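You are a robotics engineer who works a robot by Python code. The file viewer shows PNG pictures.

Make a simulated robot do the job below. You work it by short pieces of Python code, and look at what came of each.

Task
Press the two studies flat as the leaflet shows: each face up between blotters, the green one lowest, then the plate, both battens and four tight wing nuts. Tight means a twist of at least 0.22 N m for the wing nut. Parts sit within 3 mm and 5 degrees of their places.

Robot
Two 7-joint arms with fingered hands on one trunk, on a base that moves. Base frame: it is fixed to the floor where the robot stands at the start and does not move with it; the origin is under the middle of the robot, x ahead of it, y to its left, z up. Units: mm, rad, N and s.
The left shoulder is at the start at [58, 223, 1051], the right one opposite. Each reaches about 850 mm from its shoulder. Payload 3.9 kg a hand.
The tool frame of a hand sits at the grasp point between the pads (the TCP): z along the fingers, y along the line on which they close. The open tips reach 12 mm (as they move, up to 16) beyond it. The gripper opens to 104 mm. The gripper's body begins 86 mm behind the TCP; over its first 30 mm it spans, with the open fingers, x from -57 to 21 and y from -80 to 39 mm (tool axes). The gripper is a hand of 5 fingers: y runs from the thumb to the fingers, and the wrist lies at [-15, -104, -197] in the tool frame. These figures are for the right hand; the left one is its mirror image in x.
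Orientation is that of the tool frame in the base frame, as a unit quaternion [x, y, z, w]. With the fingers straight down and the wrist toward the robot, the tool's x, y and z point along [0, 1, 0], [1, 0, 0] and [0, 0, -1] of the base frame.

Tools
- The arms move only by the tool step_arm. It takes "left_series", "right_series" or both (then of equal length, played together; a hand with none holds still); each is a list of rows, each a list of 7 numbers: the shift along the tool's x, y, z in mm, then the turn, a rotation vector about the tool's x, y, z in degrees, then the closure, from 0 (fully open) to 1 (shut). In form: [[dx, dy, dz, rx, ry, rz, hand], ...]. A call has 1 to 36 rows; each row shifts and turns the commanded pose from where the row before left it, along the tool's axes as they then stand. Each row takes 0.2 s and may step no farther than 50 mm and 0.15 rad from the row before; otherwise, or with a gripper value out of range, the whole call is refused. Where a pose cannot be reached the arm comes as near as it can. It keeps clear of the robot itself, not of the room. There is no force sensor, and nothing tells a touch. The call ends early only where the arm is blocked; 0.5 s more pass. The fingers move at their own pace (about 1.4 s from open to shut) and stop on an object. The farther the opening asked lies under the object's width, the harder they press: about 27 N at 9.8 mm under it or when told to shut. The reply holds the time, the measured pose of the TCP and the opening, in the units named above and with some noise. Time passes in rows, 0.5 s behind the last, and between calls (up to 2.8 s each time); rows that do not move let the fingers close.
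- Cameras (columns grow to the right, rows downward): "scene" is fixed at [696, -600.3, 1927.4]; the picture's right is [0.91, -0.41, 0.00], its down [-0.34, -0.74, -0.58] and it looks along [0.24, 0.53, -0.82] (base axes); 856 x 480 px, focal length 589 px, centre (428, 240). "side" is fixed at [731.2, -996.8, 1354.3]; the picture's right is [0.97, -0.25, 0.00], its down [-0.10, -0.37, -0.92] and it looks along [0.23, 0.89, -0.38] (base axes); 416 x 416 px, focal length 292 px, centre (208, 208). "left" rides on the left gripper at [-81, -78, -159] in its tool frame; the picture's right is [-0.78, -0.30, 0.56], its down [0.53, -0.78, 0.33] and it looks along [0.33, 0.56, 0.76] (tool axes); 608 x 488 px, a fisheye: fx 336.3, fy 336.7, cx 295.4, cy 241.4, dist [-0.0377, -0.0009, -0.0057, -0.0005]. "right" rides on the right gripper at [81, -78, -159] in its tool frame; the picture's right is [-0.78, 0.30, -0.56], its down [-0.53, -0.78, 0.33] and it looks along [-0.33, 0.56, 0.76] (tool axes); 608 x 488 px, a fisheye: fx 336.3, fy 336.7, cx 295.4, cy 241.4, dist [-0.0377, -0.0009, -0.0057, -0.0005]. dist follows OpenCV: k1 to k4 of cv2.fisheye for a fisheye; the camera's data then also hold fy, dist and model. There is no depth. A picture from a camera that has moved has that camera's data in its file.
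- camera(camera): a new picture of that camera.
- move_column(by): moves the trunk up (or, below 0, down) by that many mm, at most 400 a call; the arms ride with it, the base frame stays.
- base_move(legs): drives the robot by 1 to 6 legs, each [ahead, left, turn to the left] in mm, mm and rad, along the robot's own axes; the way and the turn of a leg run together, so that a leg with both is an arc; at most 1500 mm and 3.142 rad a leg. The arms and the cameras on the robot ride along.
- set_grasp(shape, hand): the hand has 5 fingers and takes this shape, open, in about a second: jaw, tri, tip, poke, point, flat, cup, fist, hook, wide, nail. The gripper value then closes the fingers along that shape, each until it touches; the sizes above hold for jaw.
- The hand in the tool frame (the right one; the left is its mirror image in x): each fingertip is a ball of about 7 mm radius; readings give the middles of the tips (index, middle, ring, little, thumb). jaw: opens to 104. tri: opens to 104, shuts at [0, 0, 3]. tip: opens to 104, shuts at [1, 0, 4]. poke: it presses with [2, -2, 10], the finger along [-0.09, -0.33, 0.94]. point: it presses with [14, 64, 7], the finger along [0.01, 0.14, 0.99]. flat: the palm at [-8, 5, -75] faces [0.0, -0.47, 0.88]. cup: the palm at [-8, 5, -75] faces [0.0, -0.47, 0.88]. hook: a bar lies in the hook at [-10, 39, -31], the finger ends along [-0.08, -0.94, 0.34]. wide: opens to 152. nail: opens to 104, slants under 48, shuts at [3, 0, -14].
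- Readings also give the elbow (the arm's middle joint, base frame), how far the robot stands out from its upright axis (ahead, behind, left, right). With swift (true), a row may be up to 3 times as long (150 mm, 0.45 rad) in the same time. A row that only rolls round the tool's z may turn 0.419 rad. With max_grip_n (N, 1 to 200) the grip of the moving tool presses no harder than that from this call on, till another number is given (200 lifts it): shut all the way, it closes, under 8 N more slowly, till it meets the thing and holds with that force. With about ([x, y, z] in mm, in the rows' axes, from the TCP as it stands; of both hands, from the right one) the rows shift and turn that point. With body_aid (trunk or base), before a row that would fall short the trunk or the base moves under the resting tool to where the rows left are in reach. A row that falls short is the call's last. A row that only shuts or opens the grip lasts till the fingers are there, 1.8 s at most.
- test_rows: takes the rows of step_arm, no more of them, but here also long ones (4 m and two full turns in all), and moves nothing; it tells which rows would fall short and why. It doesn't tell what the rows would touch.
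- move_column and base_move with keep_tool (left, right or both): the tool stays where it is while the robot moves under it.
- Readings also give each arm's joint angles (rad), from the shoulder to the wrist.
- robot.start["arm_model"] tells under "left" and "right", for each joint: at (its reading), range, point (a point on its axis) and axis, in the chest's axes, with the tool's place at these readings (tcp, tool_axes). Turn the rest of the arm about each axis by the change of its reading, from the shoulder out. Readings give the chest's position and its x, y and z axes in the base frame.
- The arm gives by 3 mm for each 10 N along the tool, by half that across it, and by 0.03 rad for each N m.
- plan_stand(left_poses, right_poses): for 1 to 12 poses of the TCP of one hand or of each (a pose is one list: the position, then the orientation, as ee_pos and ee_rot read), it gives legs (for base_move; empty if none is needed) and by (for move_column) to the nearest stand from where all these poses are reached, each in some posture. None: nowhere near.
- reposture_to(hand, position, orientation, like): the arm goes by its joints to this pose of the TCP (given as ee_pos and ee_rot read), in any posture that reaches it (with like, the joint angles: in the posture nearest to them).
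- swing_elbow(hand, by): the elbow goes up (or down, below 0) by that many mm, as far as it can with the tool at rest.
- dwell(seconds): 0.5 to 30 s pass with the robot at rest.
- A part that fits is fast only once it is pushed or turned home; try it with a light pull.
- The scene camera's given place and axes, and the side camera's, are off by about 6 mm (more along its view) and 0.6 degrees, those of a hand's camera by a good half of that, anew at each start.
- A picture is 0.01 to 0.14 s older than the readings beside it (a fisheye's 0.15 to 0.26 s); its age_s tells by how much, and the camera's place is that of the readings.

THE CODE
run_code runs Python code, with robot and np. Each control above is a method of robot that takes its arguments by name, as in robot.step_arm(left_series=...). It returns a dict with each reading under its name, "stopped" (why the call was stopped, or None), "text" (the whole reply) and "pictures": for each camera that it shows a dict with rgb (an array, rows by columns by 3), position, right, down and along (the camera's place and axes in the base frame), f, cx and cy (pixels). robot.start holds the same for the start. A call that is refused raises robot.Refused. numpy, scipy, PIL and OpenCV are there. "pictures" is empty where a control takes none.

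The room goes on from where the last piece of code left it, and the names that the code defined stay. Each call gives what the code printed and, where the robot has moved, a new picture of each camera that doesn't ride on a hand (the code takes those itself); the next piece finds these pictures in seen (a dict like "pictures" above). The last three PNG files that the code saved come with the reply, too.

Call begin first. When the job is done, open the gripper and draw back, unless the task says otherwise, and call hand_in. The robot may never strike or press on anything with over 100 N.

Request:
begin()

```text
The code runs in /workdir/runs/start0.
time_s: 0.0
left_ee_pos: [432.1, 185.9, 1033.4]
left_ee_rot: [0.708, 0.707, 0.0, 0.0]
left_opening: 103.7
left_shape: jaw
left_fingertips: [[-6.5, 57.9, 2.7], [10.9, 59.5, 4.3], [28.1, 60.4, -0.1], [43.4, 56.7, -19.6], [-0.1, -59.0, 2.1]]
left_joint angles: [1.702, 0.791, -0.812, 2.187, 1.302, -2.012, 1.157]
left_elbow: [299.4, 444.5, 1056.8]
right_ee_pos: [484.3, -205.0, 1037.5]
right_ee_rot: [0.707, 0.707, 0.001, 0.001]
right_opening: 103.6
right_shape: jaw
right_fingertips: [[5.9, 58.2, 2.5], [-10.6, 59.3, 4.8], [-28.7, 58.8, -0.2], [-42.5, 57.4, -18.8], [0.1, -58.6, 2.2]]
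right_joint angles: [1.651, 0.777, -0.791, 2.019, -1.957, 1.957, -2.178]
right_elbow: [302.0, -440.9, 1041.4]
trunk travel left (down, up): [-175.0, 216.0]
robot x, y, heading: [-0.5, 1.1, 0.003]
stands out: [561.0, 424.0, 522.0, 521.0]
chest position: [20.4, -0.4, 1057.0]
chest axes: [[0.9857, 0.0, -0.1684], [0.0, 1.0, 0.0], [0.1684, 0.0, 0.9857]]
at 0 s; pictures: scene, side
```

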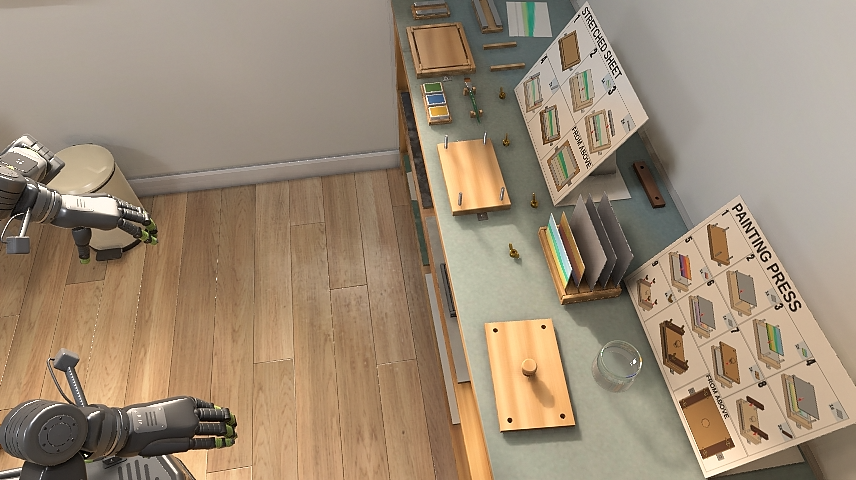

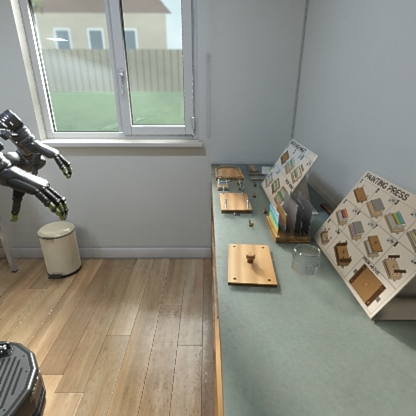

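```python
from PIL import Image
import cv2, json
print(robot.start.keys())
print(robot.start['text'] if 'text' in robot.start else '')
print(json.dumps(robot.start['arm_model'],default=str))
P=robot.start['pictures']
for k,v in P.items():
    print(k,{a:b for a,b in v.items() if a!='rgb'})
def crop(img,x0,y0,x1,y1,s,name):
    im=Image.fromarray(np.asarray(img)).crop((x0,y0,x1,y1))
    im=im.resize((int((x1-x0)*s),int((y1-y0)*s)),Image.LANCZOS); im.save(name)
crop(P['scene']['rgb'],610,180,856,480,4,'a.png')
crop(P['scene']['rgb'],380,0,700,240,4,'b.png')
crop(P['scene']['rgb'],420,180,700,450,4,'c.png')
```

```text
dict_keys(['stopped', 'text', 'time_s', 'left_ee_pos', 'left_ee_rot', 'left_opening', 'left_shape', 'left_fingertips', 'left_joint angles', 'left_elbow', 'right_ee_pos', 'right_ee_rot', 'right_opening', 'right_shape', 'right_fingertips', 'right_joint angles', 'right_elbow', 'trunk travel left (down, up)', 'robot x, y, heading', 'stands out', 'chest position', 'chest axes', 'pictures', 'arm_model'])
time_s: 0.0
left_ee_pos: [432.1, 185.9, 1033.4]
left_ee_rot: [0.708, 0.707, 0.0, 0.0]
left_opening: 103.7
left_shape: jaw
left_fingertips: [[-6.5, 57.9, 2.7], [10.9, 59.5, 4.3], [28.1, 60.4, -0.1], [43.4, 56.7, -19.6], [-0.1, -59.0, 2.1]]
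left_joint angles: [1.702, 0.791, -0.812, 2.187, 1.302, -2.012, 1.157]
left_elbow: [299.4, 444.5, 1056.8]
right_ee_pos: [484.3, -205.0, 1037.5]
right_ee_rot: [0.707, 0.707, 0.001, 0.001]
right_opening: 103.6
right_shape: jaw
right_fingertips: [[5.9, 58.2, 2.5], [-10.6, 59.3, 4.8], [-28.7, 58.8, -0.2], [-42.5, 57.4, -18.8], [0.1, -58.6, 2.2]]
right_joint angles: [1.651, 0.777, -0.791, 2.019, -1.957, 1.957, -2.178]
right_elbow: [302.0, -440.9, 1041.4]
trunk travel left (down, up): [-175.0, 216.0]
robot x, y, heading: [-0.5, 1.1, 0.003]
stands out: [561.0, 424.0, 522.0, 521.0]
chest position: [20.4, -0.4, 1057.0]
chest axes: [[0.9857, 0.0, -0.1684], [0.0, 1.0, 0.0], [0.1684, 0.0, 0.9857]]
{"left": {"at": [1.70205, 0.79081, -0.8121, 2.18777, 1.30132, -2.01149, 1.15646], "range": [[-1.15192, 2.96706], [-0.40143, 2.56563], [-2.56563, 2.56563], [0.03491, 2.51327], [-2.86234, 2.86234], [-2.00713, 2.00713], [-3.00197, 3.00197]], "point": [[37.9, 153.6, 0.4], [37.9, 223.1, 0.4], [106.4, 293.0, 9.5], [274.7, 445.8, 46.0], [285.0, 371.4, 110.2], [272.6, 201.2, 224.9], [312.6, 201.2, 187.2]], "axis": [[0.0, -1.0, 0.0], [-0.1328, 0.0, 0.9911], [-0.697, -0.711, -0.0933], [0.5812, -0.4839, -0.6543], [0.0606, 0.8276, -0.5581], [-0.6276, -0.4032, -0.666], [-0.7279, 0.0002, 0.6857]], "slides": [false, false, false, false, false, false, false], "tcp": [408.8, 186.2, 48.1], "tool_axes": [[-0.0002, 1.0, -0.0006], [0.9857, 0.0003, 0.1686], [0.1686, -0.0005, -0.9857]]}, "right": {"at": [1.65161, 0.7772, -0.79116, 2.01847, -1.95634, 1.95651, -2.17782], "range": [[-1.15192, 2.96706], [-0.40143, 2.56563], [-2.56563, 2.56563], [0.03491, 2.51327], [-2.86234, 2.86234], [-2.00713, 2.00713], [-3.00197, 3.00197]], "point": [[37.9, -153.5, 0.4], [37.9, -223.0, 0.4], [107.8, -291.9, 6.2], [279.5, -442.6,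 34.5], [304.6, -377.3, 104.2], [322.7, -220.8, 236.5], [362.8, -220.8, 198.8]], "axis": [[0.0, -1.0, 0.0], [0.0826, 0.0, -0.9966], [0.7105, -0.7013, 0.0589], [-0.55, -0.5012, 0.6681], [0.0881, 0.7606, 0.6432], [-0.5627, 0.5708, -0.598], [0.7284, 0.0003, -0.6851]], "slides": [false, false, false, false, false, false, false], "tcp": [459.1, -205.8, 59.8], "tool_axes": [[0.0001, 1.0, 0.0005], [0.9855, -0.0002, 0.1694], [0.1694, 0.0005, -0.9855]]}}
scene {'position': array([ 696. , -600.3, 1927.4]), 'right': array([ 0.9112, -0.412 ,  0.    ]), 'down': array([-0.3365, -0.7442, -0.5771]), 'along': array([ 0.2377,  0.5258, -0.8167]), 'f': 589.4, 'cx': 428.0, 'cy': 240.0, 'age_s': 0.107}
right {'position': array([ 406.9, -123.3, 1195.6]), 'right': array([ 0.2962, -0.7769,  0.5556]), 'down': array([-0.7771, -0.5342, -0.3328]), 'along': array([ 0.5553, -0.3332, -0.762 ]), 'f': 336.3, 'cx': 295.4, 'cy': 241.4, 'fy': 336.7, 'dist': array([-0.0377, -0.0009, -0.0057, -0.0005]), 'model': 'fisheye', 'age_s': 0.191}
left {'position': array([ 355.9,  104.7, 1193.3]), 'right': array([-0.2961, -0.7762, -0.5567]), 'down': array([-0.7775,  0.5344, -0.3314]), 'along': array([ 0.5546,  0.3347, -0.7618]), 'f': 336.3, 'cx': 295.4, 'cy': 241.4, 'fy': 336.7, 'dist': array([-0.0377, -0.0009, -0.0057, -0.0005]), 'model': 'fisheye', 'age_s': 0.244}
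side {'position': array([ 731.2, -996.8, 1354.3]), 'right': array([ 0.9676, -0.2526,  0.    ]), 'down': array([-0.097 , -0.3715, -0.9234]), 'along': array([ 0.2333,  0.8934, -0.3839]), 'f': 292.3, 'cx': 208.0, 'cy': 208.0, 'age_s': 0.081}
at 0 s; pictures: a.png, b.png, c.png
```

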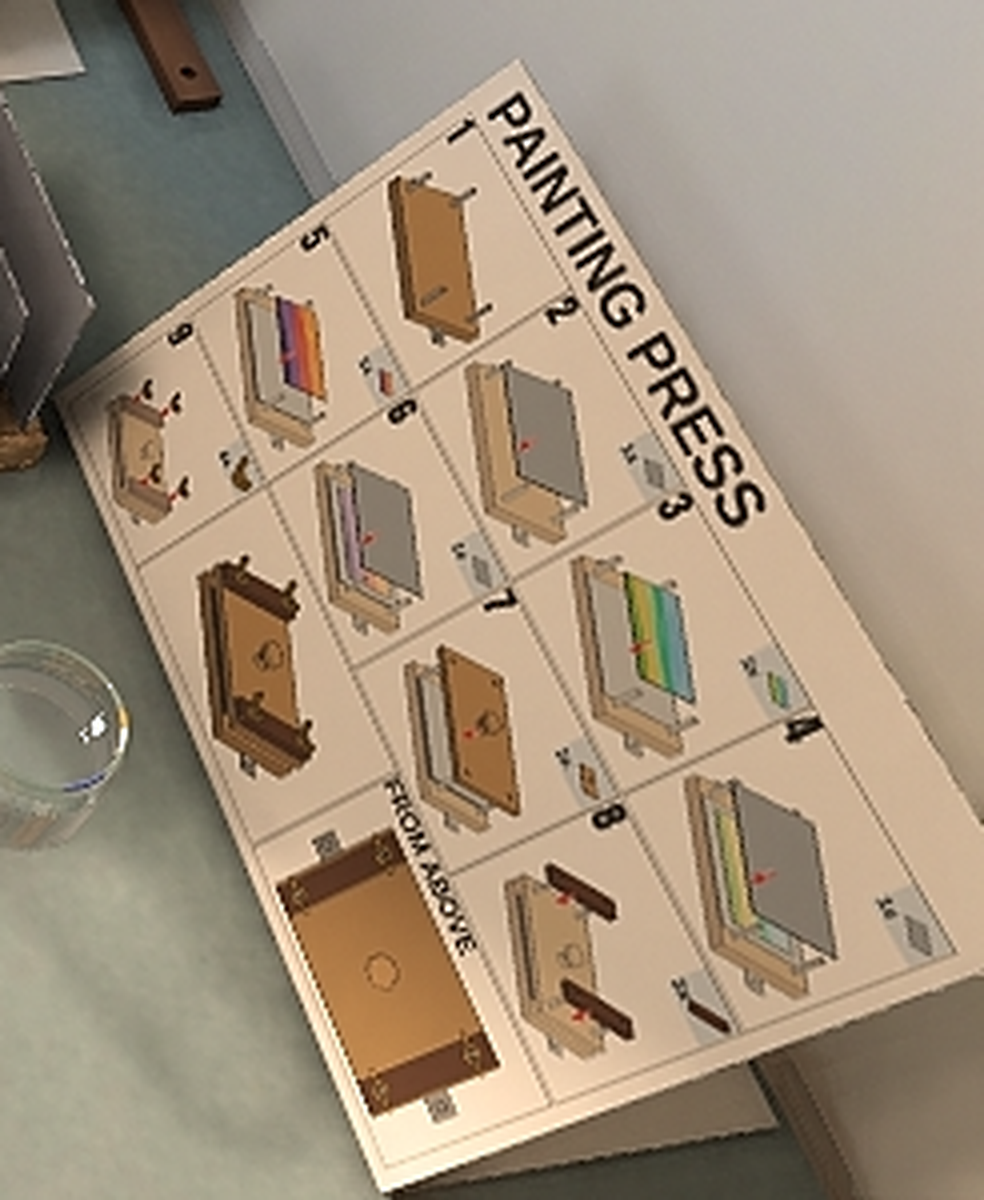

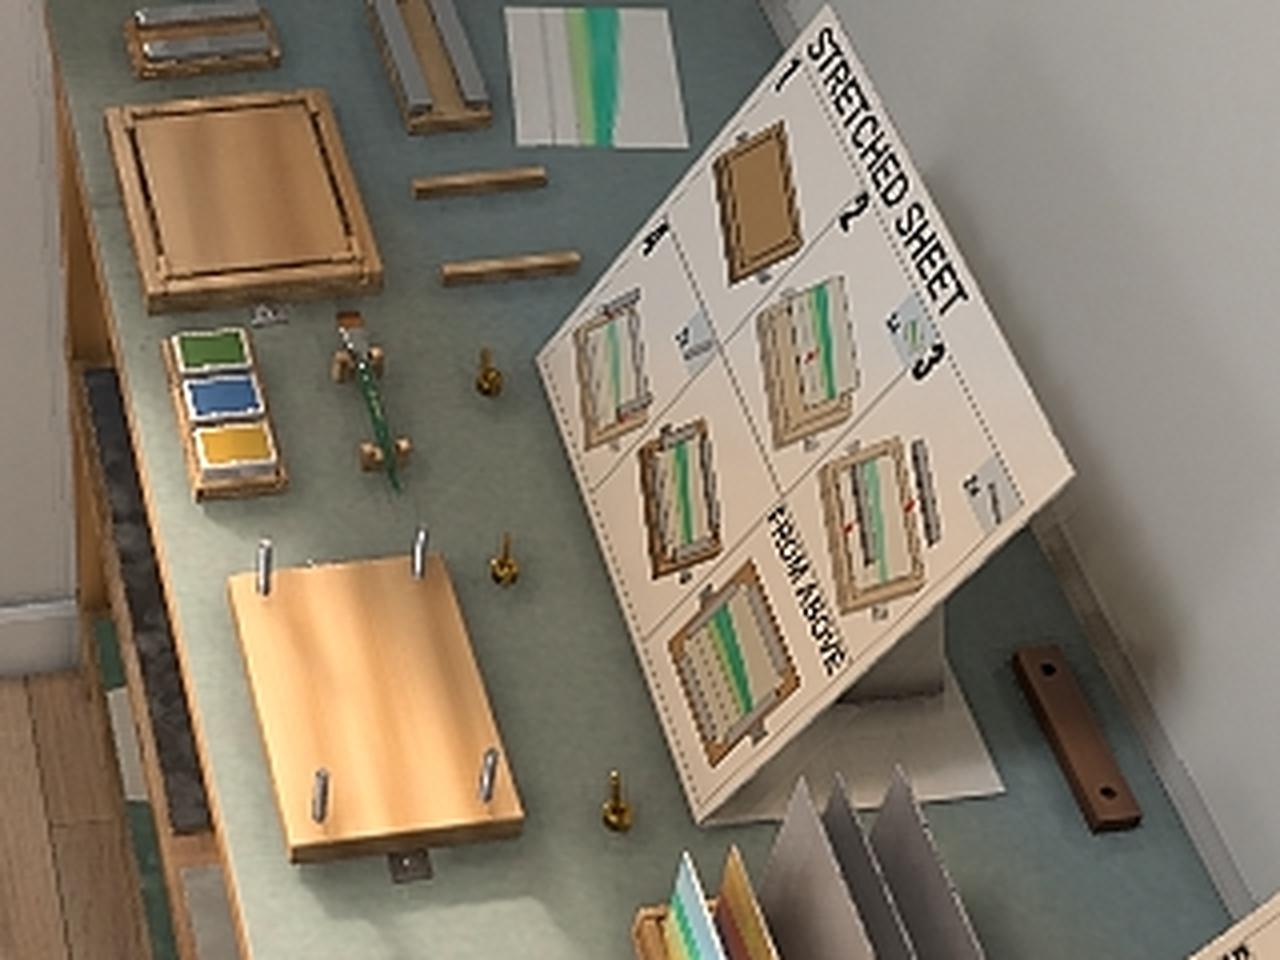

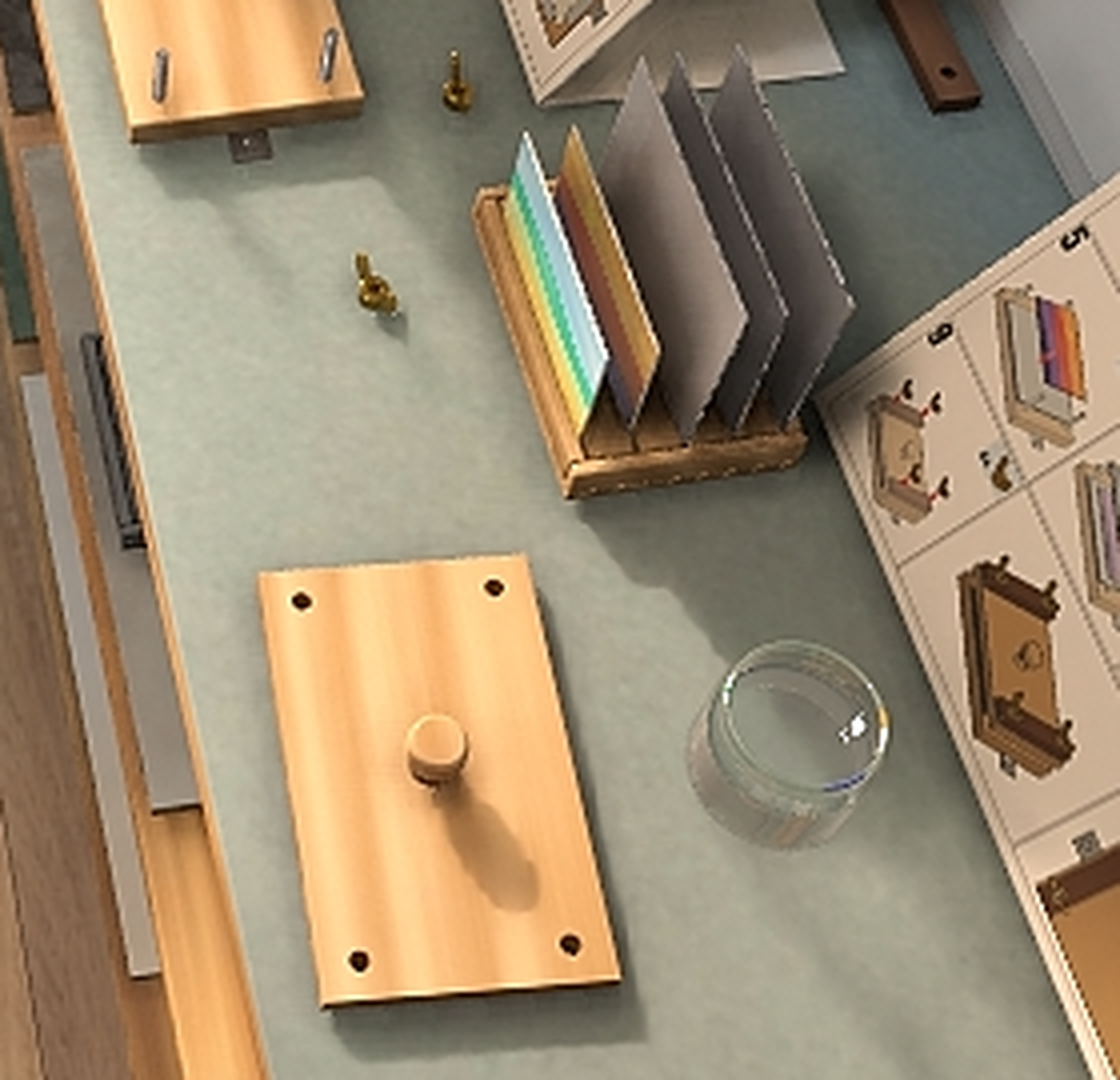

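```python
from scipy.spatial.transform import Rotation as Rot
np.set_printoptions(precision=1,suppress=True,linewidth=150)
def ray(c,u,v):
    if c.get('model')=='fisheye':
        K=np.array([[c['f'],0,c['cx']],[0,c['fy'],c['cy']],[0,0,1.]])
        x=(u-c['cx'])/c['f']; y=(v-c['cy'])/c['fy']; td=np.hypot(x,y)
        k=c['dist']; t=td
        for _ in range(30):
            t=t-(t*(1+k[0]*t**2+k[1]*t**4+k[2]*t**6+k[3]*t**8)-td)/(1+3*k[0]*t**2+5*k[1]*t**4+7*k[2]*t**6+9*k[3]*t**8)
        s=np.sin(t)/td if td>1e-9 else 1
        d=x*s*np.array(c['right'])+y*s*np.array(c['down'])+np.cos(t)*np.array(c['along'])
    else:
        d=(u-c['cx'])/c['f']*np.array(c['right'])+(v-c['cy'])/c['f']*np.array(c['down'])+np.array(c['along'])
    return np.array(c['position'],float),d/np.linalg.norm(d)
def proj(c,p):
    p=np.asarray(p,float); q=p-np.array(c['position'])
    x=q@np.array(c['right']);y=q@np.array(c['down']);z=q@np.array(c['along'])
    if c.get('model')=='fisheye':
        r=np.hypot(x,y); t=np.arctan2(r,z); k=c['dist']
        td=t*(1+k[0]*t**2+k[1]*t**4+k[2]*t**6+k[3]*t**8)
        r=np.maximum(r,1e-9)
        return np.stack([c['cx']+c['f']*td*x/r,c['cy']+c['fy']*td*y/r],-1)
    return np.stack([c['cx']+c['f']*x/z,c['cy']+c['f']*y/z],-1)
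def onz(c,u,v,z):
    o,d=ray(c,u,v); return o+d*(z-o[2])/d[2]
def tri(obs):
    A=np.zeros((3,3));b=np.zeros(3);rs=[]
    for c,u,v in obs:
        o,d=ray(c,u,v); M=np.eye(3)-np.outer(d,d); A+=M;b+=M@o;rs.append((o,M))
    p=np.linalg.solve(A,b)
    return p,[round(float(np.linalg.norm(M@(p-o))),1) for o,M in rs]
S0=P['scene'];D0=P['side']
crop(D0['rgb'],200,150,360,310,7,'a.png')
Image.fromarray(P['left']['rgb']).save('b.png');Image.fromarray(P['right']['rgb']).save('c.png')
# plate corners
for (a,b) in [((500.5,431),(228,283)),((575,425),(277,285)),((485,323),(229,244)),((551,318.5),(269,246))]:
    print(tri([(S0,*a),(D0,*b)]))
```

```text
(array([ 958.7, -346.3,  837. ]), [1.2, 1.2])
(array([1087.9, -394.1,  840.7]), [0.5, 0.5])
(array([1032.8, -138.4,  839.4]), [0.6, 0.6])
(array([1163.6, -185. ,  838. ]), [0.6, 0.6])
at 0 s; pictures: a.png, b.png, c.png
```

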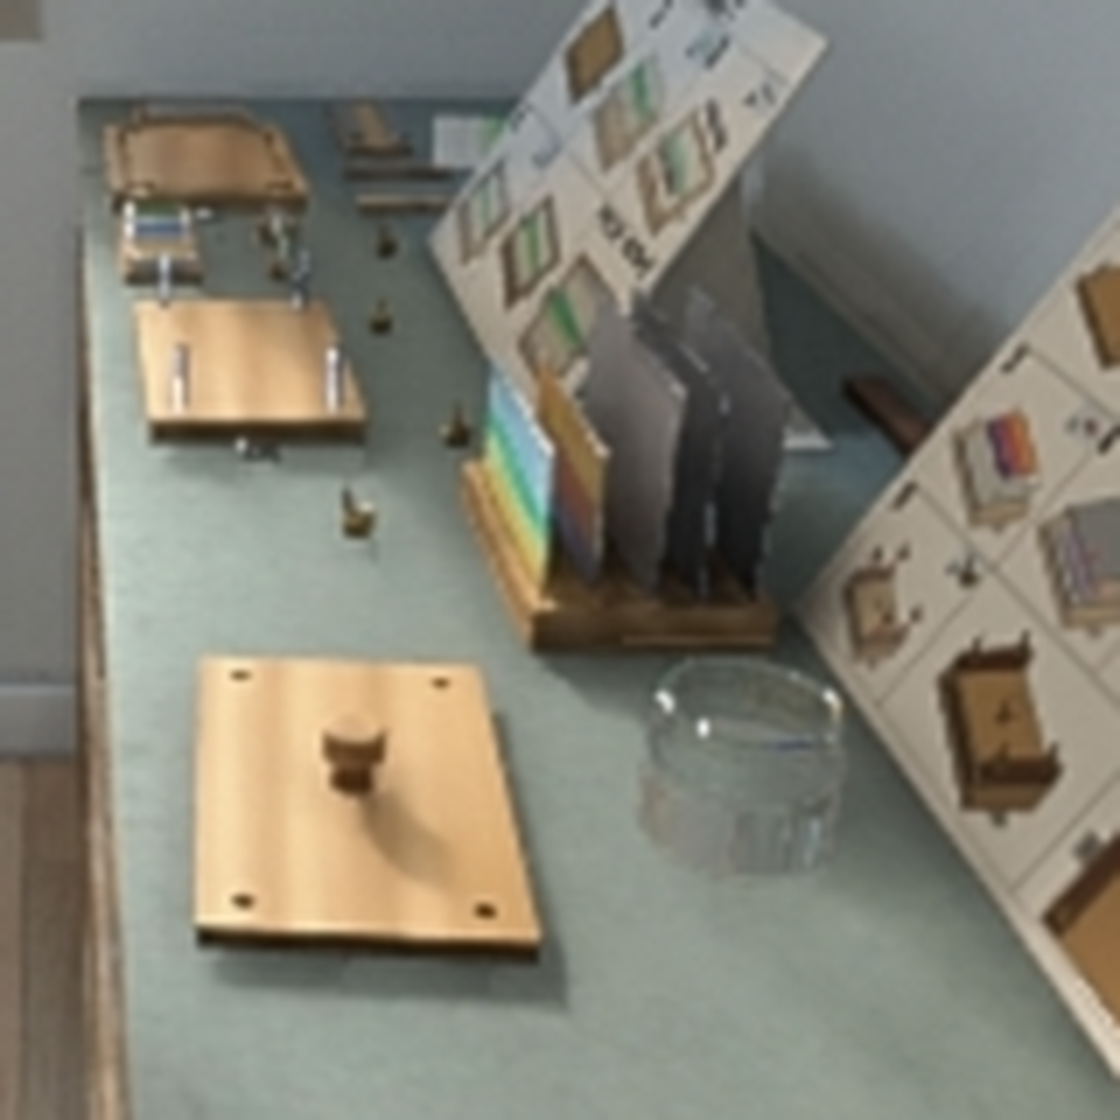

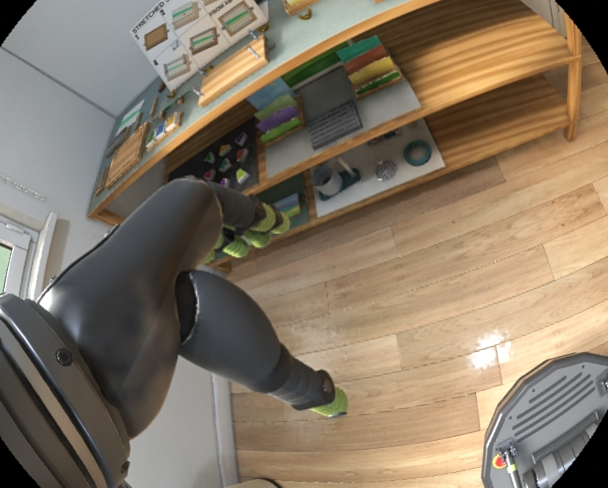

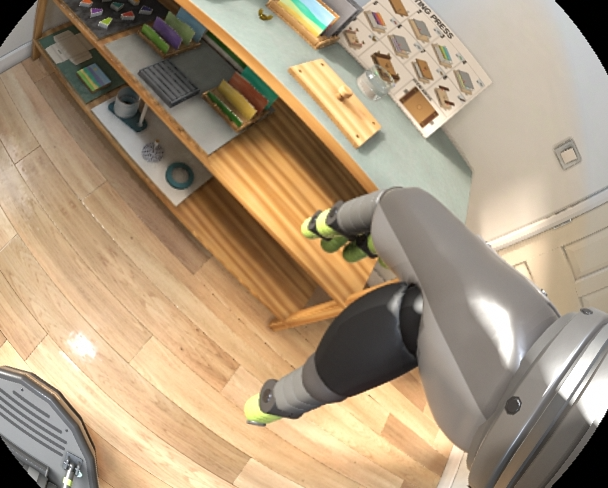

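```python
ZT=830
e1=onz(S0,390,0,ZT);e2=onz(S0,493,478,ZT);e3=onz(S0,435,220,ZT)
print(e1,e2,e3, np.degrees(np.arctan2(*(e1-e2)[[1,0]])))
for n,(u,v) in dict(boltA=(446,149),boltB=(485,145),boltC=(460,205.5),boltD=(501.5,200)).items(): print(n,onz(S0,u,v,ZT+18))
for n,(u,v) in dict(n1=(502,96),n2=(506,143),n3=(534,204),n4=(514,254),bat1a=(642,167),bat1b=(657,198),rack1=(562,304),rack2=(621,294),rack3=(539,232),glass=(613,371),L1=(625,279),L2=(706,477),M1=(514,90),M2=(554,205),wall1=(690,228),wall2=(637,128),wall3=(570,0)).items(): print(n,onz(S0,u,v,ZT))
def topdown(c,z,org,ang,xr,yr,s=1.0):
    # table frame: a (depth), b (left)
    A=np.array([np.cos(ang),np.sin(ang),0]);B=np.array([-np.sin(ang),np.cos(ang),0])
    aa=np.arange(xr[1],xr[0],-1/s);bb=np.arange(yr[1],yr[0],-1/s)
    G=np.array([org[0],org[1],z])+aa[:,None,None]*A+bb[None,:,None]*B
    uv=proj(c,G).astype(np.float32)
    return cv2.remap(np.asarray(c['rgb']),uv[...,0],uv[...,1],cv2.INTER_CUBIC)
ang=np.arctan2(*(e1-e2)[[1,0]])-np.pi/2
im=topdown(S0,ZT,(0,0),ang,(900,1650),(-300,1500),0.8)
Image.fromarray(im).save('a.png')
print(ang)
```

```text
[1292.1 1013.4  830. ] [ 907.5 -412.3  830. ] [1053.9  151.6  830. ] 74.90336901371465
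boltA [1167.   331.5  848. ]
boltB [1262.9  303.4  848. ]
boltC [1119.1  153.8  848. ]
boltD [1215.4  128.4  848. ]
n1 [1401.4  464.9  830. ]
n2 [1325.   302.5  830. ]
n3 [1288.8   97.9  830. ]
n4 [1175.3   -8.2  830. ]
bat1a [1594.6   89.4  830. ]
bat1b [1567.2   -7.8  830. ]
rack1 [1205.6 -161.9  830. ]
rack2 [1333.6 -193.   830. ]
rack3 [1257.5   21.5  830. ]
glass [1217.3 -331.9  830. ]
L1 [1363.5 -165.3  830. ]
L2 [1252.9 -566.6  830. ]
M1 [1443.6  472.9  830. ]
M2 [1330.6   75.6  830. ]
wall1 [1581.6 -112.5  830. ]
wall2 [1665.7  208.5  830. ]
wall3 [1817.1  776.   830. ]
-0.26348591666927823
at 0 s; pictures: a.png
```

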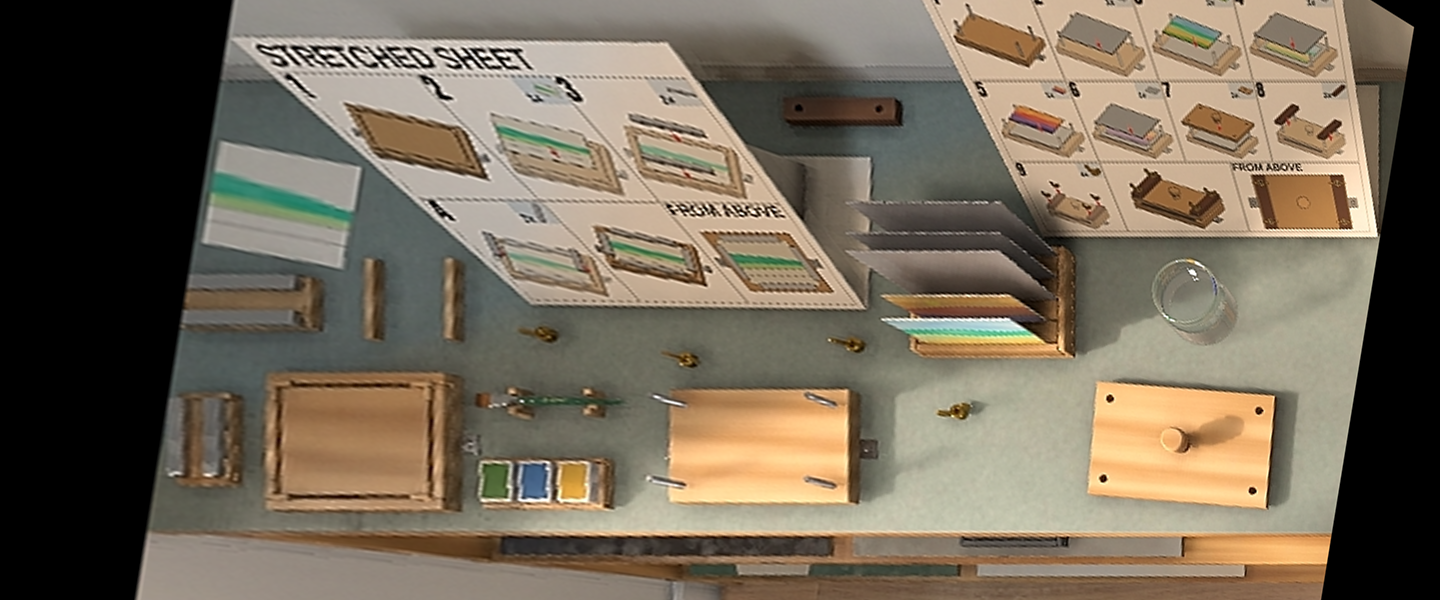

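```python
ANG=-0.2635
RT=Rot.from_euler('z',ANG).as_matrix()   # T -> base
def b2t(p): return np.asarray(p,float)@RT
def t2b(p): return RT@np.asarray(p,float)
def camT(c):
    c=dict(c)
    for k in ('position','right','down','along'): c[k]=b2t(c[k])
    return c
ST={'r':robot.start}
def upd(r):
    if 'left_ee_pos' in r: ST['r']=r
    if r.get('stopped'): print('STOPPED:',r['stopped'])
    return r
def pose(h):
    r=ST['r']; return b2t(r[h+'_ee_pos']), RT.T@Rot.from_quat(r[h+'_ee_rot']).as_matrix()
def quatB(R): return Rot.from_matrix(RT@R).as_quat().tolist()
def status():
    r=ST['r']
    x,y,hd=r['robot x, y, heading']
    print('t',r['time_s'],'robotT',b2t([x,y,0])[:2],'hd',round(hd-ANG,3),'chest',b2t(r['chest position']),'pitch',round(np.degrees(np.arcsin(-r['chest axes'][0][2])),1),'travel',r['trunk travel left (down, up)'])
    for h in ('left','right'):
        p,R=pose(h); print(h,p,'y',np.round(R[:,1],3).tolist(),'z',np.round(R[:,2],3).tolist(),'open',r[h+'_opening'],r[h+'_shape'],'q',np.round(r[h+'_joint angles'],2).tolist(),'elb',b2t(r[h+'_elbow']))
def cam(n):
    r=robot.camera(camera=n); upd(r)
    c=camT(r['pictures'][n]); 
    if n in('left','right') and n+'_ee_pos' in r: c['tcp']=pose(n)
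    return c
def save(c,name,s=1):
    im=Image.fromarray(np.asarray(c['rgb'] if isinstance(c,dict) else c))
    if s!=1: im=im.resize((int(im.width*s),int(im.height*s)),Image.LANCZOS)
    im.save(name)
RD=np.array([[0,1,0],[1,0,0],[0,0,-1.]]) # fingers down, wrist toward robot (columns x,y,z)
def Rz(d): return Rot.from_euler('z',d,degrees=True).as_matrix()
def Ry(d): return Rot.from_euler('y',d,degrees=True).as_matrix()
def Rx(d): return Rot.from_euler('x',d,degrees=True).as_matrix()
for z in (0,150,300):
    print(z,[onz(P['left'],u,v,z) for u,v in [(485,455),(495,405),(520,372),(560,355),(600,353)]])
    print(z,[onz(P['right'],u,v,z) for u,v in [(98,470),(85,420),(60,388),(30,372),(2,367)]])
status()
r=robot.camera(camera='left'); print(r.keys()); print(r['text'])
```

```text
0 [array([ 53.9, 259.4,   0. ]), array([212.2, 165.8,   0. ]), array([270.8,  42.5,   0. ]), array([ 238. , -111.4,    0. ]), array([ 144. , -254.8,    0. ])]
0 [array([  32.6, -268.4,    0. ]), array([ 192.3, -167.3,    0. ]), array([249. , -46.4,   0. ]), array([234.3,  73.6,   0. ]), array([180.9, 177.7,   0. ])]
150 [array([ 91.9, 240. , 150. ]), array([230.3, 158.1, 150. ]), array([281.5,  50.3, 150. ]), array([252.8, -84.2, 150. ]), array([ 170.6, -209.6,  150. ])]
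150 [array([  79.6, -250.2,  150. ]), array([ 219.2, -161.8,  150. ]), array([268.8, -56.1, 150. ]), array([255.9,  48.9, 150. ]), array([209.2, 139.9, 150. ])]
300 [array([129.8, 220.5, 300. ]), array([248.4, 150.4, 300. ]), array([292.2,  58.2, 300. ]), array([267.6, -57. , 300. ]), array([ 197.3, -164.4,  300. ])]
300 [array([ 126.5, -232. ,  300. ]), array([ 246.2, -156.3,  300. ]), array([288.6, -65.7, 300. ]), array([277.6,  24.2, 300. ]), array([237.6, 102.2, 300. ])]
t 0.0 robotT [-0.8  0.9] hd 0.267 chest [  19.8    4.9 1057. ] pitch 9.7 travel [-175.0, 216.0]
left [ 368.8  292.  1033.4] y [0.966, 0.259, 0.0] z [0.0, 0.0, -1.0] open 103.7 jaw q [1.7, 0.79, -0.81, 2.19, 1.3, -2.01, 1.16] elb [ 173.3  507.1 1056.8]
right [ 521.   -71.8 1037.5] y [0.965, 0.26, 0.003] z [0.003, 0.001, -1.0] open 103.6 jaw q [1.65, 0.78, -0.79, 2.02, -1.96, 1.96, -2.18] elb [ 406.4 -347.  1041.4]
dict_keys(['stopped', 'text', 'taken', 'pictures'])
taken
at 0 s; pictures: none, as the robot has not moved
```

```python
upd(robot.move_column(by=120)); status()
upd(robot.base_move(legs=[[0,0,0.3765],[750,0,0],[0,0,-0.6435]])); status()
L=cam('left');R_=cam('right');save(L,'a.png',1.6);save(R_,'b.png',1.6)
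print(L['position'],R_['position'])
```

```text
t 2.1 robotT [-0.8  0.9] hd 0.267 chest [ -18.2   -4.4 1179.7] pitch 2.1 travel [-295.0, 96.0]
left [ 370.1  292.2 1151.9] y [0.965, 0.26, 0.0] z [0.001, -0.003, -1.0] open 103.7 jaw q [1.47, 0.73, -0.77, 2.09, 1.16, -2.01, 1.03] elb [ 153.9  484.8 1159.9]
right [ 523.2  -72.7 1154.7] y [0.965, 0.26, 0.001] z [0.001, 0.002, -1.0] open 103.6 jaw q [1.64, 0.82, -1.03, 1.9, -1.93, 1.76, -2.21] elb [ 363.  -369.5 1199.7]
t 9.6 robotT [610.8 445. ] hd -0.038 chest [ 590.5  443.4 1179.2] pitch 2.1 travel [-294.0, 97.0]
left [1049.9  613.3 1153.1] y [0.999, -0.035, 0.002] z [0.002, -0.004, -1.0] open 103.7 jaw q [1.48, 0.73, -0.76, 2.09, 1.16, -2.01, 1.03] elb [ 902.   860.3 1160.8]
right [1086.1  219.2 1156. ] y [0.999, -0.036, 0.002] z [0.002, 0.003, -1.0] open 103.6 jaw q [1.64, 0.82, -1.02, 1.9, -1.93, 1.76, -2.2] elb [ 851.   -15.2 1199.8]
[ 968.4  534.8 1313.1] [1010.   304.3 1315.8]
at 10 s; pictures: scene, side, a.png, b.png
```

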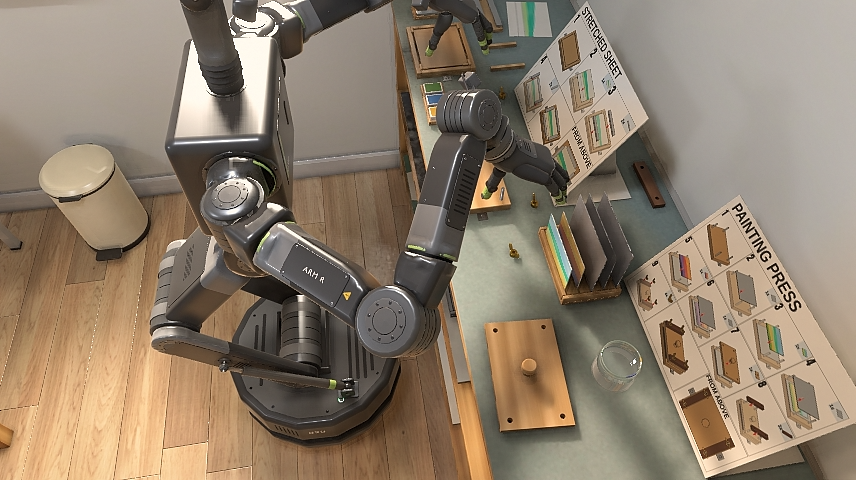

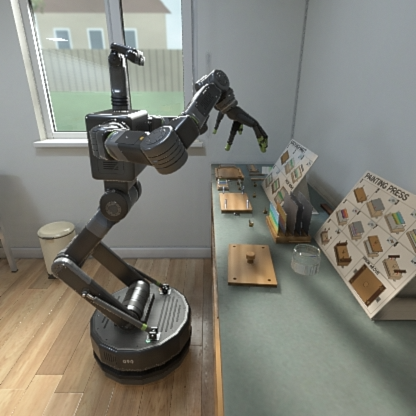

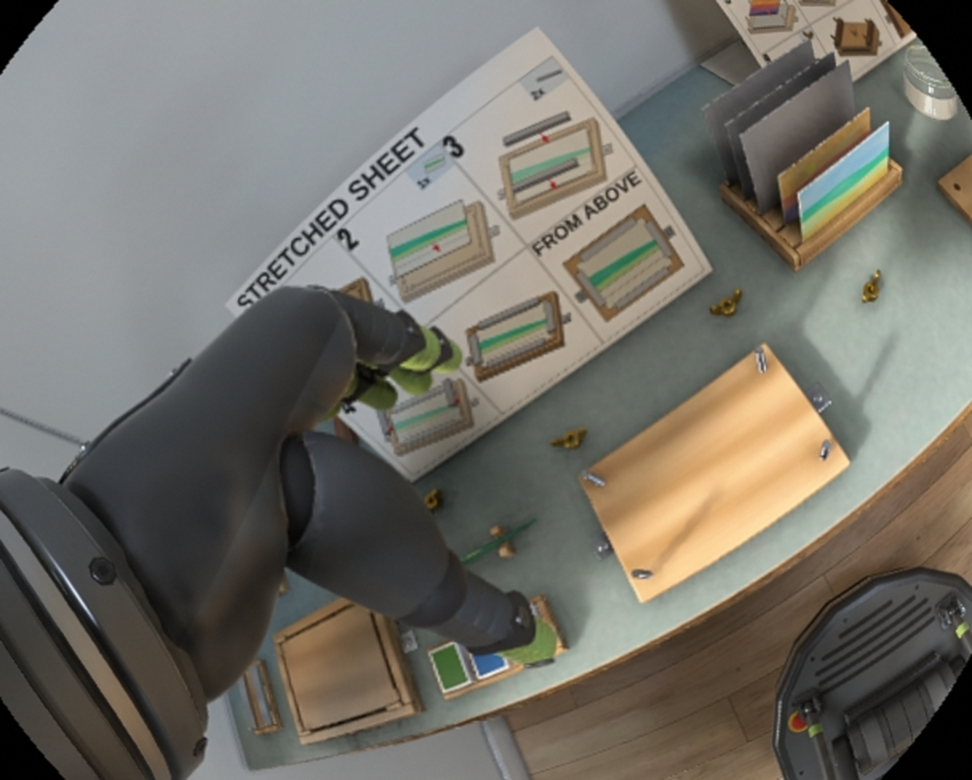

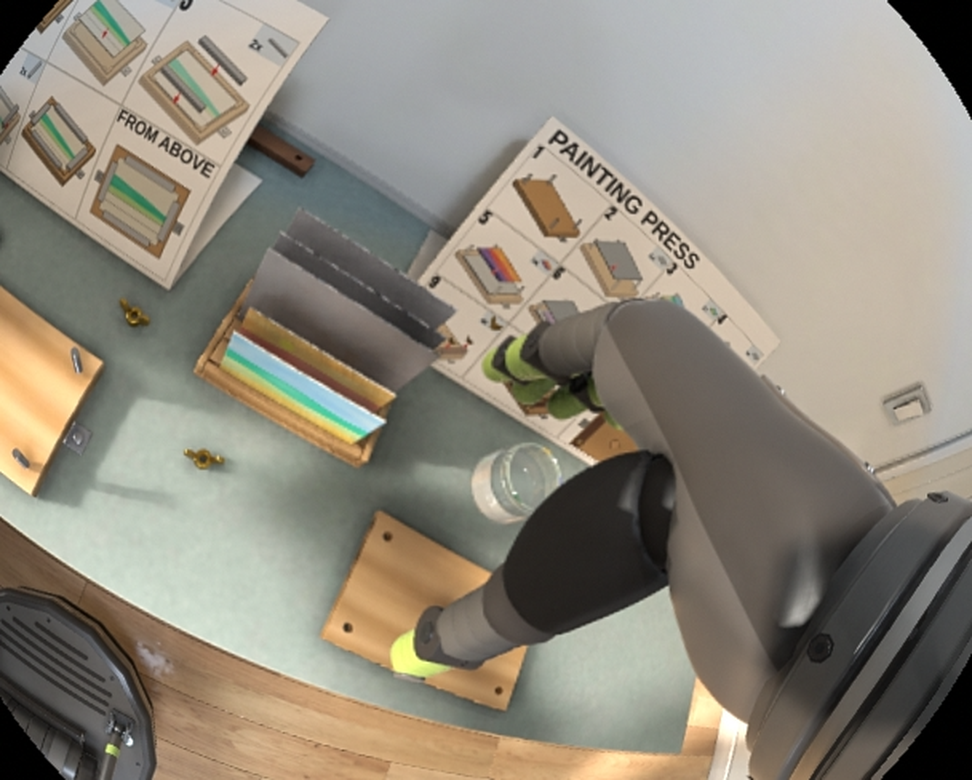

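```python
GR={'left':0.0,'right':0.0}
def mkrows(p0,R0,way,g0,step=30,astep=0.12):
    """way: list of (p,R,g[,n]) ; returns rows"""
    rows=[];p=np.array(p0,float);R=R0.copy();g=g0
    for w in way:
        p1=p if w[0] is None else np.array(w[0],float); R1=R if w[1] is None else w[1]
        g1=g if len(w)<3 or w[2] is None else w[2]
        rv=Rot.from_matrix(R.T@R1).as_rotvec()
        n=max(1,int(np.ceil(np.linalg.norm(p1-p)/step)),int(np.ceil(np.linalg.norm(rv)/astep)))
        if len(w)>3 and w[3]: n=max(n,w[3])
        dR=Rot.from_rotvec(rv/n).as_matrix(); dp=(p1-p)/n
        for i in range(n):
            rows.append([*(R.T@dp),*np.degrees(rv/n),g+(g1-g)*(i+1)/n]); R=R@dR
        p=p1;R=R1.copy();g=g1
    return [[float(x) for x in r] for r in rows],p,R,g
def go(h,way,step=30,astep=0.12,quiet=False,start=None,**kw):
    if isinstance(way,tuple): way=[way]
    p0,R0=start if start is not None else pose(h)
    rows,p,R,g=mkrows(p0,R0,way,GR[h],step,astep)
    for i in range(0,len(rows),36):
        r=upd(robot.step_arm(**{h+'_series':rows[i:i+36]},**kw))
        GR[h]=rows[i:i+36][-1][6]
        if r.get('stopped'): break
    pm,Rm=pose(h)
    if not quiet: print(h,'at',pm,'err',pm-p,'aerr',np.degrees(Rot.from_matrix(Rm@R.T).as_rotvec()),'open',r[h+'_opening'])
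    return r
def test(h,way,step=45,astep=0.14,start=None):
    if isinstance(way,tuple): way=[way]
    p0,R0=start if start is not None else pose(h)
    rows,p,R,g=mkrows(p0,R0,way,GR[h],step,astep)
    if len(rows)>36: rows,p,R,g=mkrows(p0,R0,way,GR[h],4000,6)
    r=robot.test_rows(**{h+'_series':rows}); print(r['text']); return r
CAMP={'right':np.array([81,-78,-159.]),'left':np.array([-81,-78,-159.])}
test('right',([1400,380,1180],Rz(80)@RD))
test('right',([1330,380,1180],Rz(60)@RD))
test('left',([1330,400,1180],Rz(-20)@RD))
print(tri([(L,539/1.6,28/1.6),(R_,330/1.6,18/1.6)]))
print(tri([(L,713/1.6,270/1.6),(R_,169/1.6,288/1.6)]))
S0T=camT(S0);D0T=camT(D0)
print(tri([(S0T,740,195),(R_,554/1.6,117/1.6)]))
print(tri([(S0T,648,118),(R_,330/1.6,18/1.6)]))
```

```text
right hand would fall short: row 5, 6, 7, 8, 9, 10, 11 (row 5: joint 7 at its end (1 is at the shoulder); short by 20.0 mm and 0.087 rad; no clear posture reaches the last pose from here; it does with the base 300.0 mm ahead and 0.0 to the left; with body_aid the robot looks for a place from which the rows are in reach)
right fingertips at the last pose, as now bent (base frame): [[1469.0, 58.0, 1179.0], [1485.0, 52.0, 1178.0], [1500.0, 45.0, 1182.0], [1513.0, 37.0, 1201.0], [1425.0, -50.0, 1180.0]]
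right hand would fall short: row 5, 6, 7, 8 (row 5: joint 7 at its end (1 is at the shoulder); short by 24.0 mm and 0.087 rad; no clear posture reaches the last pose from here; it does with the base 200.0 mm ahead and 0.0 to the left; with body_aid the robot looks for a place from which the rows are in reach)
right fingertips at the last pose, as now bent (base frame): [[1419.0, 67.0, 1179.0], [1432.0, 55.0, 1178.0], [1444.0, 43.0, 1182.0], [1453.0, 31.0, 1201.0], [1341.0, -20.0, 1180.0]]
left hand would fall short: row 8 (row 8: the arm is stretched; short by 36.0 mm and 0.035 rad; no clear posture reaches the last pose from here; it does with the base 100.0 mm ahead and 0.0 to the left; it does with the tool turned by [-0.297, -0.436, 0.0] rad about the base axes; with body_aid the robot looks for a place from which the rows are in reach)
left fingertips at the last pose, as now bent (base frame): [[1430.0, 2.0, 1178.0], [1441.0, 15.0, 1177.0], [1452.0, 29.0, 1181.0], [1458.0, 43.0, 1200.0], [1338.0, 74.0, 1179.0]]
(array([1422.2,  430.9, 1081. ]), [1.4, 1.4])
(array([1266.1,  431.6,  822.3]), [3.5, 3.5])
(array([1516.8,  203.6, 1078.4]), [1.6, 1.6])
(array([1426.5,  431.3, 1075.1]), [1.9, 1.9])
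at 10 s; pictures: scene, side
```

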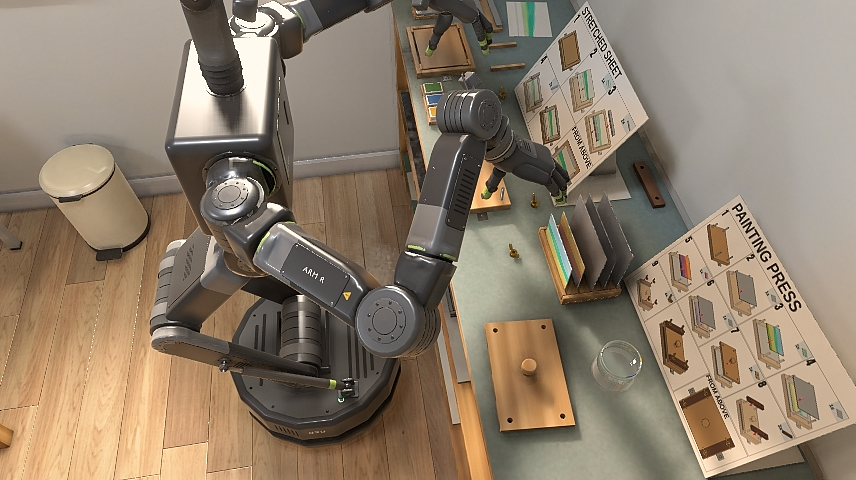

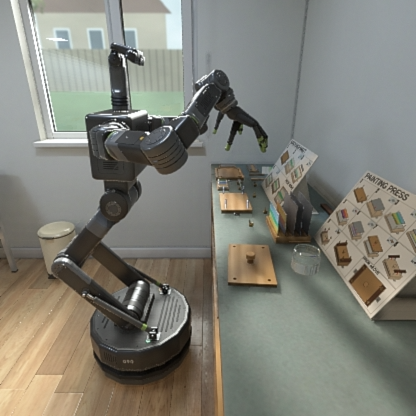

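```python
from scipy.optimize import least_squares
AM=robot.start['arm_model']
def chest():
    r=ST['r']; return b2t(r['chest position']), RT.T@np.array(r['chest axes']).T
def rodr(a,t):
    K=np.array([[0,-a[2],a[1]],[a[2],0,-a[0]],[-a[1],a[0],0]]); return np.eye(3)+np.sin(t)*K+(1-np.cos(t))*K@K
AMN={h:dict(at=np.array(AM[h]['at']),pt=np.array(AM[h]['point']),ax=np.array([np.array(a)/np.linalg.norm(a) for a in AM[h]['axis']]),rg=np.array(AM[h]['range']),tcp=np.array(AM[h]['tcp']),R=Rot.from_matrix(np.array(AM[h]['tool_axes']).T).as_matrix()) for h in AM}
def fk(h,q,ch=None,full=False):
    m=AMN[h]; c,C=ch if ch is not None else chest()
    R=C.copy();t=c.copy();pts=[];axs=[]
    for i in range(7):
        pts.append(R@m['pt'][i]+t); axs.append(R@m['ax'][i])
        Ri=rodr(m['ax'][i],q[i]-m['at'][i]); t=t+R@(m['pt'][i]-Ri@m['pt'][i]); R=R@Ri
    if full: return R@m['tcp']+t,R@m['R'],np.array(pts),np.array(axs)
    return R@m['tcp']+t,R@m['R']
def ik(h,p,R,q0=None,ch=None,it=60,marg=0.02):
    m=AMN[h]; ch=ch if ch is not None else chest()
    q=np.array(q0 if q0 is not None else ST['r'][h+'_joint angles'],float)
    lo=m['rg'][:,0]+marg;hi=m['rg'][:,1]-marg; q=np.clip(q,lo,hi)
    for k in range(it):
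        pp,RR,pts,axs=fk(h,q,ch,True)
        e=np.r_[(np.array(p)-pp)/200,Rot.from_matrix(R@RR.T).as_rotvec()]
        if np.linalg.norm(e)<1e-3: break
        J=np.vstack([np.cross(axs,pp-pts).T/200,axs.T]); free=np.ones(7,bool)
        for _ in range(3):
            Jf=J*free; dq=Jf.T@np.linalg.solve(Jf@Jf.T+0.003*np.eye(6),e)
            bad=((q<=lo+1e-9)&(dq<0))|((q>=hi-1e-9)&(dq>0))
            if not bad.any(): break
            free&=~bad
        dq*=min(1,0.4/np.abs(dq).max()) if np.abs(dq).max()>0 else 1
        q=np.clip(q+dq,lo,hi)
    return q,float(np.linalg.norm(e[:3])*200),float(np.degrees(np.linalg.norm(e[3:])))
rng=np.random.default_rng(0)
def ikall(h,p,R,ch=None,n=12):
    m=AMN[h];out=[]
    for i in range(n):
        q0=None if i==0 else rng.uniform(m['rg'][:,0],m['rg'][:,1])
        q,e,a=ik(h,p,R,q0,ch)
        if e<1 and a<0.5: out.append(q)
    return out
for h in('left','right'):
    p,R,pts,axs=fk(h,ST['r'][h+'_joint angles'],full=True); pm,Rm=pose(h)
    print(p-pm,np.degrees(Rot.from_matrix(R@Rm.T).as_rotvec()))
    print(pts, [(Rm.T@(x-pm)) for x in pts[4:]], np.round(axs[4:]@Rm,2).tolist())
    print(np.linalg.norm(pts[3]-pts[1]),np.linalg.norm(pts[5]-pts[3]))
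for tilt in (20,35,50):
  for yaw in (0,30,60):
    for pos in ([1400,350,1200],[1500,350,1200]):
        R=Rz(yaw)@Ry(-tilt)@RD
        q,e,a=ik('right',pos,R); print(tilt,yaw,pos,np.round(q,2).tolist(),round(e),round(a))
```

```text
[-3.6 -0.3  2. ] [ 0.1 -0.1 -0.1]
[[ 634.   595.5 1178.2]
 [ 636.6  665.  1178.2]
 [ 711.8  727.5 1168.7]
 [ 898.1  862.6 1159.8]
 [ 924.5  792.8 1224.6]
 [ 941.6  632.2 1351.8]
 [ 974.9  630.9 1308.1]] [array([ 174.7, -131.3,  -72.4]), array([  14.3, -108.4, -199. ]), array([  14.3,  -75.3, -155.2])] [[0.78, -0.11, 0.62], [-0.51, -0.69, 0.52], [-0.0, -0.6, -0.8]]
328.244589599175 303.06155535828276
[-2.6 -0.   1.2] [-0.   0.1 -0.1]
[[ 622.7  288.6 1178.2]
 [ 620.1  219.2 1178.2]
 [ 684.7  145.1 1180.8]
 [ 847.7  -16.6 1197.6]
 [ 900.7   47.9 1250.5]
 [ 978.3  207.6 1354.3]
 [1011.5  206.5 1310.4]] [array([-177.5, -179. ,  -95.5]), array([ -14.8, -106.9, -198.6]), array([ -14.8,  -73.8, -154.6])] [[0.79, 0.35, -0.5], [0.59, -0.64, 0.48], [-0.0, 0.6, 0.8]]
328.2635586083603 303.0762777969539
20 0 [1400, 350, 1200] [1.85, -0.03, -1.5, 0.4, -1.97, 0.89, -2.64] 30 3
20 0 [1500, 350, 1200] [1.77, 0.04, -1.8, 0.45, -1.74, 0.69, -2.55] 135 3
20 30 [1400, 350, 1200] [1.81, 0.22, -1.41, 0.64, -1.78, 0.73, -2.98] 44 16
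20 30 [1500, 350, 1200] [1.78, 0.06, -1.48, 0.4, -1.81, 0.47, -2.98] 75 26
20 60 [1400, 350, 1200] [1.94, 0.42, -1.8, 0.94, -1.54, 0.42, -2.98] 52 39
20 60 [1500, 350, 1200] [1.97, 0.26, -2.21, 0.65, -1.31, 0.18, -2.98] 144 53
35 0 [1400, 350, 1200] [1.68, 0.08, -1.17, 0.7, -2.58, 0.84, -2.4] 0 0
35 0 [1500, 350, 1200] [1.78, -0.02, -2.2, 0.36, -1.55, 0.38, -2.41] 109 4
35 30 [1400, 350, 1200] [1.74, 0.3, -1.4, 0.77, -1.8, 0.49, -2.98] 36 11
35 30 [1500, 350, 1200] [1.72, 0.08, -1.45, 0.42, -1.84, 0.28, -2.98] 61 20
35 60 [1400, 350, 1200] [2.01, 0.57, -2.04, 1.01, -1.41, 0.11, -2.98] 160 44
35 60 [1500, 350, 1200] [1.89, 0.32, -2.03, 0.63, -1.42, 0.02, -2.98] 142 50
50 0 [1400, 350, 1200] [1.77, 0.22, -1.66, 0.96, -2.84, 0.71, -1.71] 0 0
50 0 [1500, 350, 1200] [1.81, -0.13, -2.55, 0.27, -2.08, 0.2, -1.39] 40 9
50 30 [1400, 350, 1200] [1.77, 0.34, -1.7, 0.86, -1.57, 0.08, -2.98] 6 3
50 30 [1500, 350, 1200] [1.88, 0.02, -2.42, 0.42, -2.12, -0.28, -1.69] 138 12
50 60 [1400, 350, 1200] [1.74, 0.04, -2.55, 0.05, -2.28, -1.09, -1.46] 62 2
50 60 [1500, 350, 1200] [1.77, -0.02, -2.55, 0.1, -2.25, -0.87, -1.49] 139 11
at 10 s; pictures: none, as the robot has not moved
```

```python
def rect(c,center,f=600,W=1000,H=800,up=(0,0,1)):
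    """virtual pinhole view from camera c looking at center"""
    o=np.array(c['position']);al=np.array(center,float)-o;al/=np.linalg.norm(al)
    ri=np.cross(al,up);ri/=np.linalg.norm(ri);dn=np.cross(al,ri)
    uu,vv=np.meshgrid(np.arange(W)-W/2,np.arange(H)-H/2)
    G=o+100*(al+uu[...,None]/f*ri+vv[...,None]/f*dn)
    uv=proj(c,G).astype(np.float32)
    return dict(rgb=cv2.remap(np.asarray(c['rgb']),uv[...,0],uv[...,1],cv2.INTER_CUBIC),position=o,right=ri,down=dn,along=al,f=f,cx=W/2,cy=H/2)
w=[([1230,-100,1130],Rz(-15)@Ry(-25)@RD)]
test('right',w)
go('right',w)
c=cam('right'); v=rect(c,[1440,0,955],f=900); save(v,'a.png'); save(c,'b.png',1.5)
w=[([1250,500,1200],Ry(-25)@RD),([1420,380,1180],Rz(-10)@Ry(-45)@RD)]
test('left',w)
```

```text
every row is in reach
right fingertips at the last pose, as now bent (base frame): [[1210.0, -438.0, 1154.0], [1203.0, -453.0, 1153.0], [1193.0, -467.0, 1157.0], [1177.0, -475.0, 1173.0], [1115.0, -389.0, 1105.0]]
right at [1229.6  -99.9 1131. ] err [-0.4  0.1  1. ] aerr [ 0.2  0.  -0. ] open 103.9
every row is in reach
left fingertips at the last pose, as now bent (base frame): [[1506.0, -26.0, 1220.0], [1514.0, -11.0, 1220.0], [1519.0, 5.0, 1223.0], [1512.0, 26.0, 1235.0], [1433.0, 15.0, 1138.0]]
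at 13 s; pictures: scene, side, a.png, b.png
```

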